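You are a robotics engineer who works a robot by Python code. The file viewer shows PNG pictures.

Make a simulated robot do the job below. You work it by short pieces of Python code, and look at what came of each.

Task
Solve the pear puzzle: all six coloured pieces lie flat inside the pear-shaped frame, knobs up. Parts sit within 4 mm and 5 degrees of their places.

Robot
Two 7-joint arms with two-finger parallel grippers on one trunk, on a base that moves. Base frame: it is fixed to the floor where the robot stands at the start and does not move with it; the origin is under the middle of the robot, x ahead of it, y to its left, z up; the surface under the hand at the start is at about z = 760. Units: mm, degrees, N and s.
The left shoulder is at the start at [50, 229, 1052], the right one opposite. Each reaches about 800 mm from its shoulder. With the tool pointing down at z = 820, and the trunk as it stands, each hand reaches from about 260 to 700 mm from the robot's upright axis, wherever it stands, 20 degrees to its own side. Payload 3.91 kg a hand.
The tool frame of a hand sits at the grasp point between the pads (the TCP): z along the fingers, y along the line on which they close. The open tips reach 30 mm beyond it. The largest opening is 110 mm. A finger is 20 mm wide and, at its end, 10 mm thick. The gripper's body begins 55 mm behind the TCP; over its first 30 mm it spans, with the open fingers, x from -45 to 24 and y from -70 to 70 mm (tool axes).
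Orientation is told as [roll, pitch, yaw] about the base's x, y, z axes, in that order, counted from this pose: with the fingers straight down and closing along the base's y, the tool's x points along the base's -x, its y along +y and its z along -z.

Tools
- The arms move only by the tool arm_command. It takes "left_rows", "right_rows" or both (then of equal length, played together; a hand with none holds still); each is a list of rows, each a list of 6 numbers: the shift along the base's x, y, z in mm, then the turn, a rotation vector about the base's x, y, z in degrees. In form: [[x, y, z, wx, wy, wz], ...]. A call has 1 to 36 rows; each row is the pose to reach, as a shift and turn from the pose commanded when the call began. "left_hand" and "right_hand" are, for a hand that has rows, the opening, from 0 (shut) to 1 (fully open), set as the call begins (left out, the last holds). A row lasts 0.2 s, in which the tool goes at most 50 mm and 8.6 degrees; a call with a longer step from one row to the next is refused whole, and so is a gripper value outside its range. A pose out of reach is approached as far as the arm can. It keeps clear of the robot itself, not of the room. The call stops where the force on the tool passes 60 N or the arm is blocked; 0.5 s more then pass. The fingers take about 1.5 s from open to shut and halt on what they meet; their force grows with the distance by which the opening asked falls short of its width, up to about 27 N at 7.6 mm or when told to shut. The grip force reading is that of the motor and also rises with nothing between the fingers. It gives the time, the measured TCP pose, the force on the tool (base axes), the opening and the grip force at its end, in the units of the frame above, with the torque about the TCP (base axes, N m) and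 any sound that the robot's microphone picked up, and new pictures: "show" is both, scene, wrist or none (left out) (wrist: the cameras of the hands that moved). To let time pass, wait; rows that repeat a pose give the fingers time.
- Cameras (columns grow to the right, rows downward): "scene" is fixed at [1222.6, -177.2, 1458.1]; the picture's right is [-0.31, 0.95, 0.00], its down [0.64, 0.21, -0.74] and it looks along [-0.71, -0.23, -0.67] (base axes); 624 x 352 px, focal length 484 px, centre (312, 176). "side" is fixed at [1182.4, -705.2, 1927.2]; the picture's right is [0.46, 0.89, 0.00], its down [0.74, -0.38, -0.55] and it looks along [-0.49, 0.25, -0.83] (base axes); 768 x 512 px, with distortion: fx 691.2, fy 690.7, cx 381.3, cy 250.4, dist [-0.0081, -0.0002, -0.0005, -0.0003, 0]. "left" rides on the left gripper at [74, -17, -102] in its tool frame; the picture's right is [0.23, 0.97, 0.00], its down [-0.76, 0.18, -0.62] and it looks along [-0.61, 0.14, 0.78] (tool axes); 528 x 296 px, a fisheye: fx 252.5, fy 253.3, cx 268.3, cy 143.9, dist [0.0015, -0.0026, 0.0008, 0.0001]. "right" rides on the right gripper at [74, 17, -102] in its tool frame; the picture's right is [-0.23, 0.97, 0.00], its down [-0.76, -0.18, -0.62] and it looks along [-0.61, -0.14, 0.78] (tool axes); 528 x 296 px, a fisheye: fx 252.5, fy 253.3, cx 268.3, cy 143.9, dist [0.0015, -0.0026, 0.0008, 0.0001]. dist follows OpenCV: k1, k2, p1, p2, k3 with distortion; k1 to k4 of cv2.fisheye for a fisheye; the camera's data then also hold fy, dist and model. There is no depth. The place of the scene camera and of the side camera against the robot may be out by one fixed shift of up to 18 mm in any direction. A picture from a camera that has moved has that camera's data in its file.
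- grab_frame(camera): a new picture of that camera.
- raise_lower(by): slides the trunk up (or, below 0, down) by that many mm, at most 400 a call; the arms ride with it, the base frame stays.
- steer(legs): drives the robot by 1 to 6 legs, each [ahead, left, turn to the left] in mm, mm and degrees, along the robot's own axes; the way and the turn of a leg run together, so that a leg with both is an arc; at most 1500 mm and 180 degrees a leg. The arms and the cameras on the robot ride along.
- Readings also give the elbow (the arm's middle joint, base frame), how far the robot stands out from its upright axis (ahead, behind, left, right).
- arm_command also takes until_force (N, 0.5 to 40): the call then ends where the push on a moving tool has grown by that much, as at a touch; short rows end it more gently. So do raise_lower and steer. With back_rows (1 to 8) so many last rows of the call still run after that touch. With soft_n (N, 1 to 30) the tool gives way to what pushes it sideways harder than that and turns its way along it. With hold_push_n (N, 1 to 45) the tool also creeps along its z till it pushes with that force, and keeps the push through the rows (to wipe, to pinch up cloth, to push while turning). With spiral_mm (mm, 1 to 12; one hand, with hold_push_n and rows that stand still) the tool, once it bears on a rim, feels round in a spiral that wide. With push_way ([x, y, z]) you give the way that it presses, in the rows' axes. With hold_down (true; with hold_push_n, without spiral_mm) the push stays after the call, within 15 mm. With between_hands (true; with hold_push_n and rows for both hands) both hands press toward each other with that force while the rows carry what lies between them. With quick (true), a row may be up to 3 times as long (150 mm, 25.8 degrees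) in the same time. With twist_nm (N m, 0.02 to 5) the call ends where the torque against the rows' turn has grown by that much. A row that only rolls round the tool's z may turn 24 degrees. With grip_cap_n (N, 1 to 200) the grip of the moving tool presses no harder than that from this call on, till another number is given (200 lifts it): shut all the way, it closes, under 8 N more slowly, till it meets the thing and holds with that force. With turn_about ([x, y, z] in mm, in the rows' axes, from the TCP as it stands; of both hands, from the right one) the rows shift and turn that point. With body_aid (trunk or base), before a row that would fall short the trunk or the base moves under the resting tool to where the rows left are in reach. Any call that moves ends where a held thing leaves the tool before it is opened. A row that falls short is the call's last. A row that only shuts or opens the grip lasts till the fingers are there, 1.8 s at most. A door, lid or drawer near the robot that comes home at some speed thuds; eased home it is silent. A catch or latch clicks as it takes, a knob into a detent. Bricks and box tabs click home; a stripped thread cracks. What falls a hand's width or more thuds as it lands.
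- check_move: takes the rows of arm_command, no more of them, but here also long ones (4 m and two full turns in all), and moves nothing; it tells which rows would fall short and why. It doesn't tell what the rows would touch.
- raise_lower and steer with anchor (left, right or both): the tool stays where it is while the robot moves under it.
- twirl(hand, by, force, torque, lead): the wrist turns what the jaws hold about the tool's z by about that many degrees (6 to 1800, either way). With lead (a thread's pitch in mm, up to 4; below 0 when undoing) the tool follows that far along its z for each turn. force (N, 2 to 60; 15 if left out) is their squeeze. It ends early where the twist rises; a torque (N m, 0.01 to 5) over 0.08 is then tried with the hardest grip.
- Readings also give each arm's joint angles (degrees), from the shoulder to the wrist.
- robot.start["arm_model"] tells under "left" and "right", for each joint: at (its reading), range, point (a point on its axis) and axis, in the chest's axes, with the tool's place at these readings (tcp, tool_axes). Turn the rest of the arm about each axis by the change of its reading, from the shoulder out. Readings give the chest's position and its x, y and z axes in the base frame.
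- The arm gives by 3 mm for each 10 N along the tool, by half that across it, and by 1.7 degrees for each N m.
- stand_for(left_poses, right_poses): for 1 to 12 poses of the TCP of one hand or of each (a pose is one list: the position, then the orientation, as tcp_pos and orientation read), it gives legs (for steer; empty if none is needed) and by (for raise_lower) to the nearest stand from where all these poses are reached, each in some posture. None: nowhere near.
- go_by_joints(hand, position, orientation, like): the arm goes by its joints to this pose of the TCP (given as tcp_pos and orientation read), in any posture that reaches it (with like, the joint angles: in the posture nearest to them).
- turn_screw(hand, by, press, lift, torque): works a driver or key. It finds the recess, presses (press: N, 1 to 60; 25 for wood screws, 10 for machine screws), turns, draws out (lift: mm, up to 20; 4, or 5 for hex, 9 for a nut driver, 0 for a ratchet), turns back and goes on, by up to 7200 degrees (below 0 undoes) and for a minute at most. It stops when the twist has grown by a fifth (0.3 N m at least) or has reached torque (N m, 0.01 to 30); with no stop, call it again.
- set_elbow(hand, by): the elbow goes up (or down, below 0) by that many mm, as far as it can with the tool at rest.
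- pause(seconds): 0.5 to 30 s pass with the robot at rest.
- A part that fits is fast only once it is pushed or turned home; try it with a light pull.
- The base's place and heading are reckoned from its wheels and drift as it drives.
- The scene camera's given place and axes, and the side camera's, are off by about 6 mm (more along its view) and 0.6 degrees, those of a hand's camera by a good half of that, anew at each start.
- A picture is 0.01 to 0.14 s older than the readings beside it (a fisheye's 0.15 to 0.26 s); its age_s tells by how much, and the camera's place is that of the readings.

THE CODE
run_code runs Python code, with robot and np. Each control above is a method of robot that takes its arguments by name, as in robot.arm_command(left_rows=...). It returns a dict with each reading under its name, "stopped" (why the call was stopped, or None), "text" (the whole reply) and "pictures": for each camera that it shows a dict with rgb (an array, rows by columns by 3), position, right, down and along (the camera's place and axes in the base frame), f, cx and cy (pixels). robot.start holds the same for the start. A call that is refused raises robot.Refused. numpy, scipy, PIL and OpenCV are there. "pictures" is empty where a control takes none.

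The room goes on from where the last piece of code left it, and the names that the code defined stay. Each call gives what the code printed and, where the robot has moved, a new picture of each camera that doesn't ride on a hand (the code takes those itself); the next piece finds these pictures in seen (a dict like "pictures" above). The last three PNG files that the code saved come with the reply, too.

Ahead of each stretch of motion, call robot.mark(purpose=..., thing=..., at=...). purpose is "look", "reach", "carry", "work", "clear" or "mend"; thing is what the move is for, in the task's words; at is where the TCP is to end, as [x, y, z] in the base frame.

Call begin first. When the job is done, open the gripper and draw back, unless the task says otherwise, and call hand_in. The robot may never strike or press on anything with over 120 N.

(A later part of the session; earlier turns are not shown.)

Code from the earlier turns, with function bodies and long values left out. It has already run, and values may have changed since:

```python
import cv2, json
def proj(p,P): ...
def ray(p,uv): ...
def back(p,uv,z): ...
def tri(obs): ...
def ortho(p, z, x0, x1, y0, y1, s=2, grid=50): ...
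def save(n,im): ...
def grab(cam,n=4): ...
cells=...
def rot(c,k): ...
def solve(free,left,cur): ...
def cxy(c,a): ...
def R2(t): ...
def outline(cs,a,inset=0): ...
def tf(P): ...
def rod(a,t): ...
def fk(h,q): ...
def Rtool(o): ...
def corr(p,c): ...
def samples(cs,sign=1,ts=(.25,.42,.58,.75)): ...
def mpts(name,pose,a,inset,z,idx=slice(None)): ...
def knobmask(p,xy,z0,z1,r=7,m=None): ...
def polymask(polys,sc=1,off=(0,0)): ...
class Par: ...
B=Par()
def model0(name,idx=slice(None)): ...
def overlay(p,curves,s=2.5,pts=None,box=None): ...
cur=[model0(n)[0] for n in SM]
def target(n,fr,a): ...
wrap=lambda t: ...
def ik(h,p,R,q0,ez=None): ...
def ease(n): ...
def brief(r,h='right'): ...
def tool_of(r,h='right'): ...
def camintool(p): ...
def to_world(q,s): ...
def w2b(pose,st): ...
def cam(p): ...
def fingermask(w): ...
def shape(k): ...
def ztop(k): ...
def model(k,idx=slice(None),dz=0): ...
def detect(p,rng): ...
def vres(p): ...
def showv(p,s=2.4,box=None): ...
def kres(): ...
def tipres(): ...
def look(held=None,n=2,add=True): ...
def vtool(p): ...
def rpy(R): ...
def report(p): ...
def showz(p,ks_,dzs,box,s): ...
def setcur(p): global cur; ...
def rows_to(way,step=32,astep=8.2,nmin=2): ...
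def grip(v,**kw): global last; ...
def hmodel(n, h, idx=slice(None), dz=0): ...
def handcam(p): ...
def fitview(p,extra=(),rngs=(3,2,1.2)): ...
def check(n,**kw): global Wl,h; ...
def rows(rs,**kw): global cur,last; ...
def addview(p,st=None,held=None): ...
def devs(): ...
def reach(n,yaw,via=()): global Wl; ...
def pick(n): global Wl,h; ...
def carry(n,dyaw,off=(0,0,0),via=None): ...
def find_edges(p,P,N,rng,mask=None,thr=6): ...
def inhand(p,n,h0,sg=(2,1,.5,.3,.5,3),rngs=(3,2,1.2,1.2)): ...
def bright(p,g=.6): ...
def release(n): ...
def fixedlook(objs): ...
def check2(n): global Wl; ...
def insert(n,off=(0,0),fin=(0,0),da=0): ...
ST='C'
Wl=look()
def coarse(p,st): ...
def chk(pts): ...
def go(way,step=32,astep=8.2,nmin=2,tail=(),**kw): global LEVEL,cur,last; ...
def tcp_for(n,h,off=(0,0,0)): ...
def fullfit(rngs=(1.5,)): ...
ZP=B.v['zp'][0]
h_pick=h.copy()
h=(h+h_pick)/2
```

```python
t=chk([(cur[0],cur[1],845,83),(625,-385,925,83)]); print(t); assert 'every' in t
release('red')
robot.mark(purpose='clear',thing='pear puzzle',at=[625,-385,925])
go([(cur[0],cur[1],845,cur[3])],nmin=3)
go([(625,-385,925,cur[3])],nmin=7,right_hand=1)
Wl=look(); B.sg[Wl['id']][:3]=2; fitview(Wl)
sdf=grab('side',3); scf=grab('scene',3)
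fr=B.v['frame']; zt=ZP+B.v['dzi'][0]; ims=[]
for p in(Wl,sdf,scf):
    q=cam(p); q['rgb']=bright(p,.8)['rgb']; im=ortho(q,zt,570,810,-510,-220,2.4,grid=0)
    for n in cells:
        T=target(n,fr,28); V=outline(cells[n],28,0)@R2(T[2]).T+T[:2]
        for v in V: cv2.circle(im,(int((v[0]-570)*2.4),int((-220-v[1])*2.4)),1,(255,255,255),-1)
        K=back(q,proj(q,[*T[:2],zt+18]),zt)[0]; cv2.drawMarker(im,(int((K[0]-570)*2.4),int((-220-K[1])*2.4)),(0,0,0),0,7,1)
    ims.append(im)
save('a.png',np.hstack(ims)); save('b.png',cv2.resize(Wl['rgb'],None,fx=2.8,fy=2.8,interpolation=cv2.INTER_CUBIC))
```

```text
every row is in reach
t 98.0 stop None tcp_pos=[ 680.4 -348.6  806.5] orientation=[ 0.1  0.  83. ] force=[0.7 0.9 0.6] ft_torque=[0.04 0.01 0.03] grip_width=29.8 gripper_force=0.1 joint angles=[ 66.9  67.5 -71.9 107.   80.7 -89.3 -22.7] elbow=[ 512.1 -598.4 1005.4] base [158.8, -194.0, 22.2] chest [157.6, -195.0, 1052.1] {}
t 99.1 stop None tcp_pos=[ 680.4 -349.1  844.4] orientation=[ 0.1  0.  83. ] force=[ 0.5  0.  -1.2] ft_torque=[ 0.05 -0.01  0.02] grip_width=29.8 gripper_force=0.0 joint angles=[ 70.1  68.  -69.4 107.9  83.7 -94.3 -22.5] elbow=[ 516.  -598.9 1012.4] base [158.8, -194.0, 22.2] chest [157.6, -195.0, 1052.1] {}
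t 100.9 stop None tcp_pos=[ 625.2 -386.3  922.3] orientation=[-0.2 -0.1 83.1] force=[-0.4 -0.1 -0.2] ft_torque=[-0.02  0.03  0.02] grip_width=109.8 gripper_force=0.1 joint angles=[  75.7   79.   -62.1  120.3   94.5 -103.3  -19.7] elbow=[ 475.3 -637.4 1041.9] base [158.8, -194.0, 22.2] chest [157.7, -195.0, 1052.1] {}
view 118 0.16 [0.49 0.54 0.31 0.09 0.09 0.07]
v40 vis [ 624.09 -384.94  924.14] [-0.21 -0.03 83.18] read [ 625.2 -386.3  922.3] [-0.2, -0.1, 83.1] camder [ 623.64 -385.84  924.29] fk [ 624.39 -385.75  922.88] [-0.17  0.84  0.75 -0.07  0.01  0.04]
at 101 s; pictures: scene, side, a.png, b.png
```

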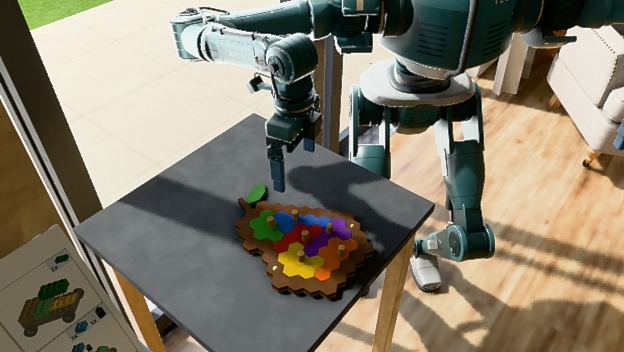

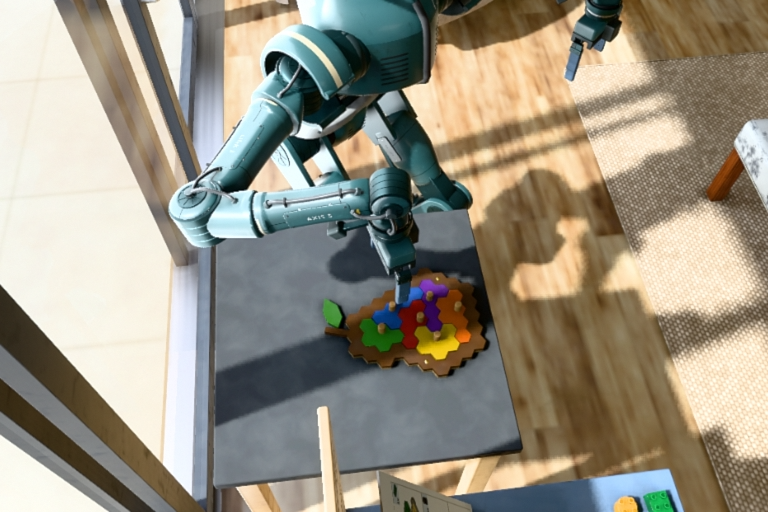

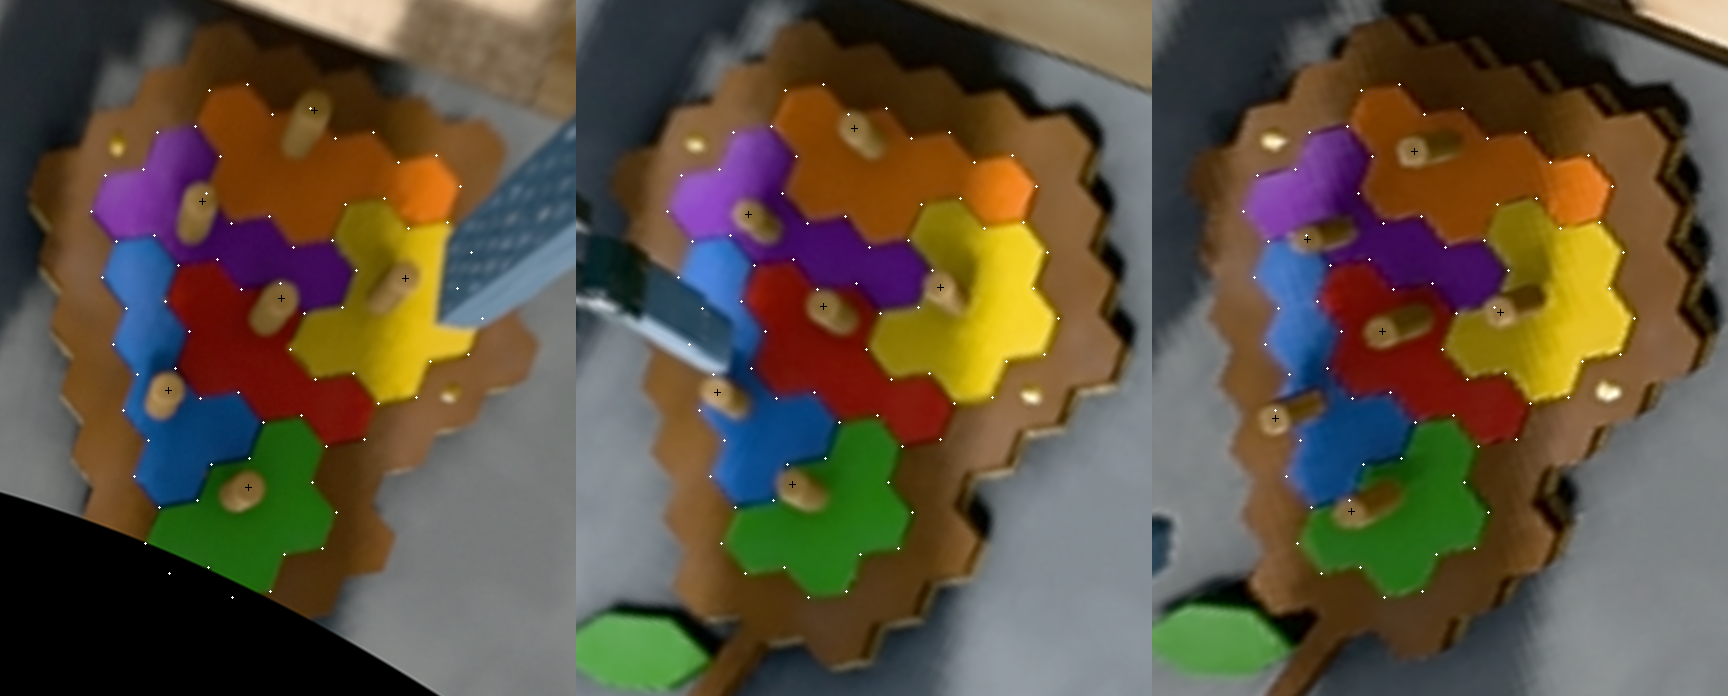

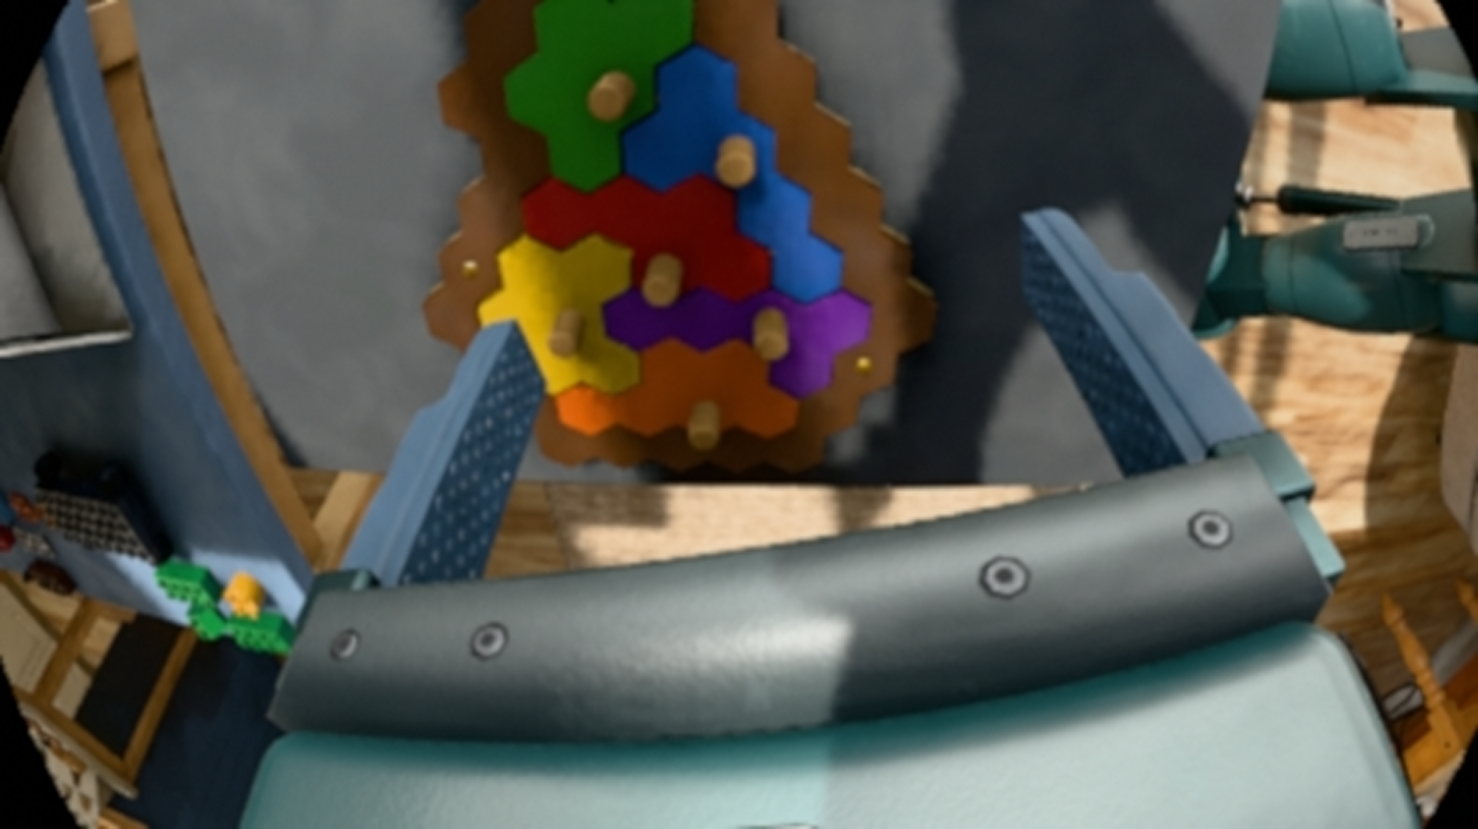

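Request:
hand_in()

```text
Handed in.
```

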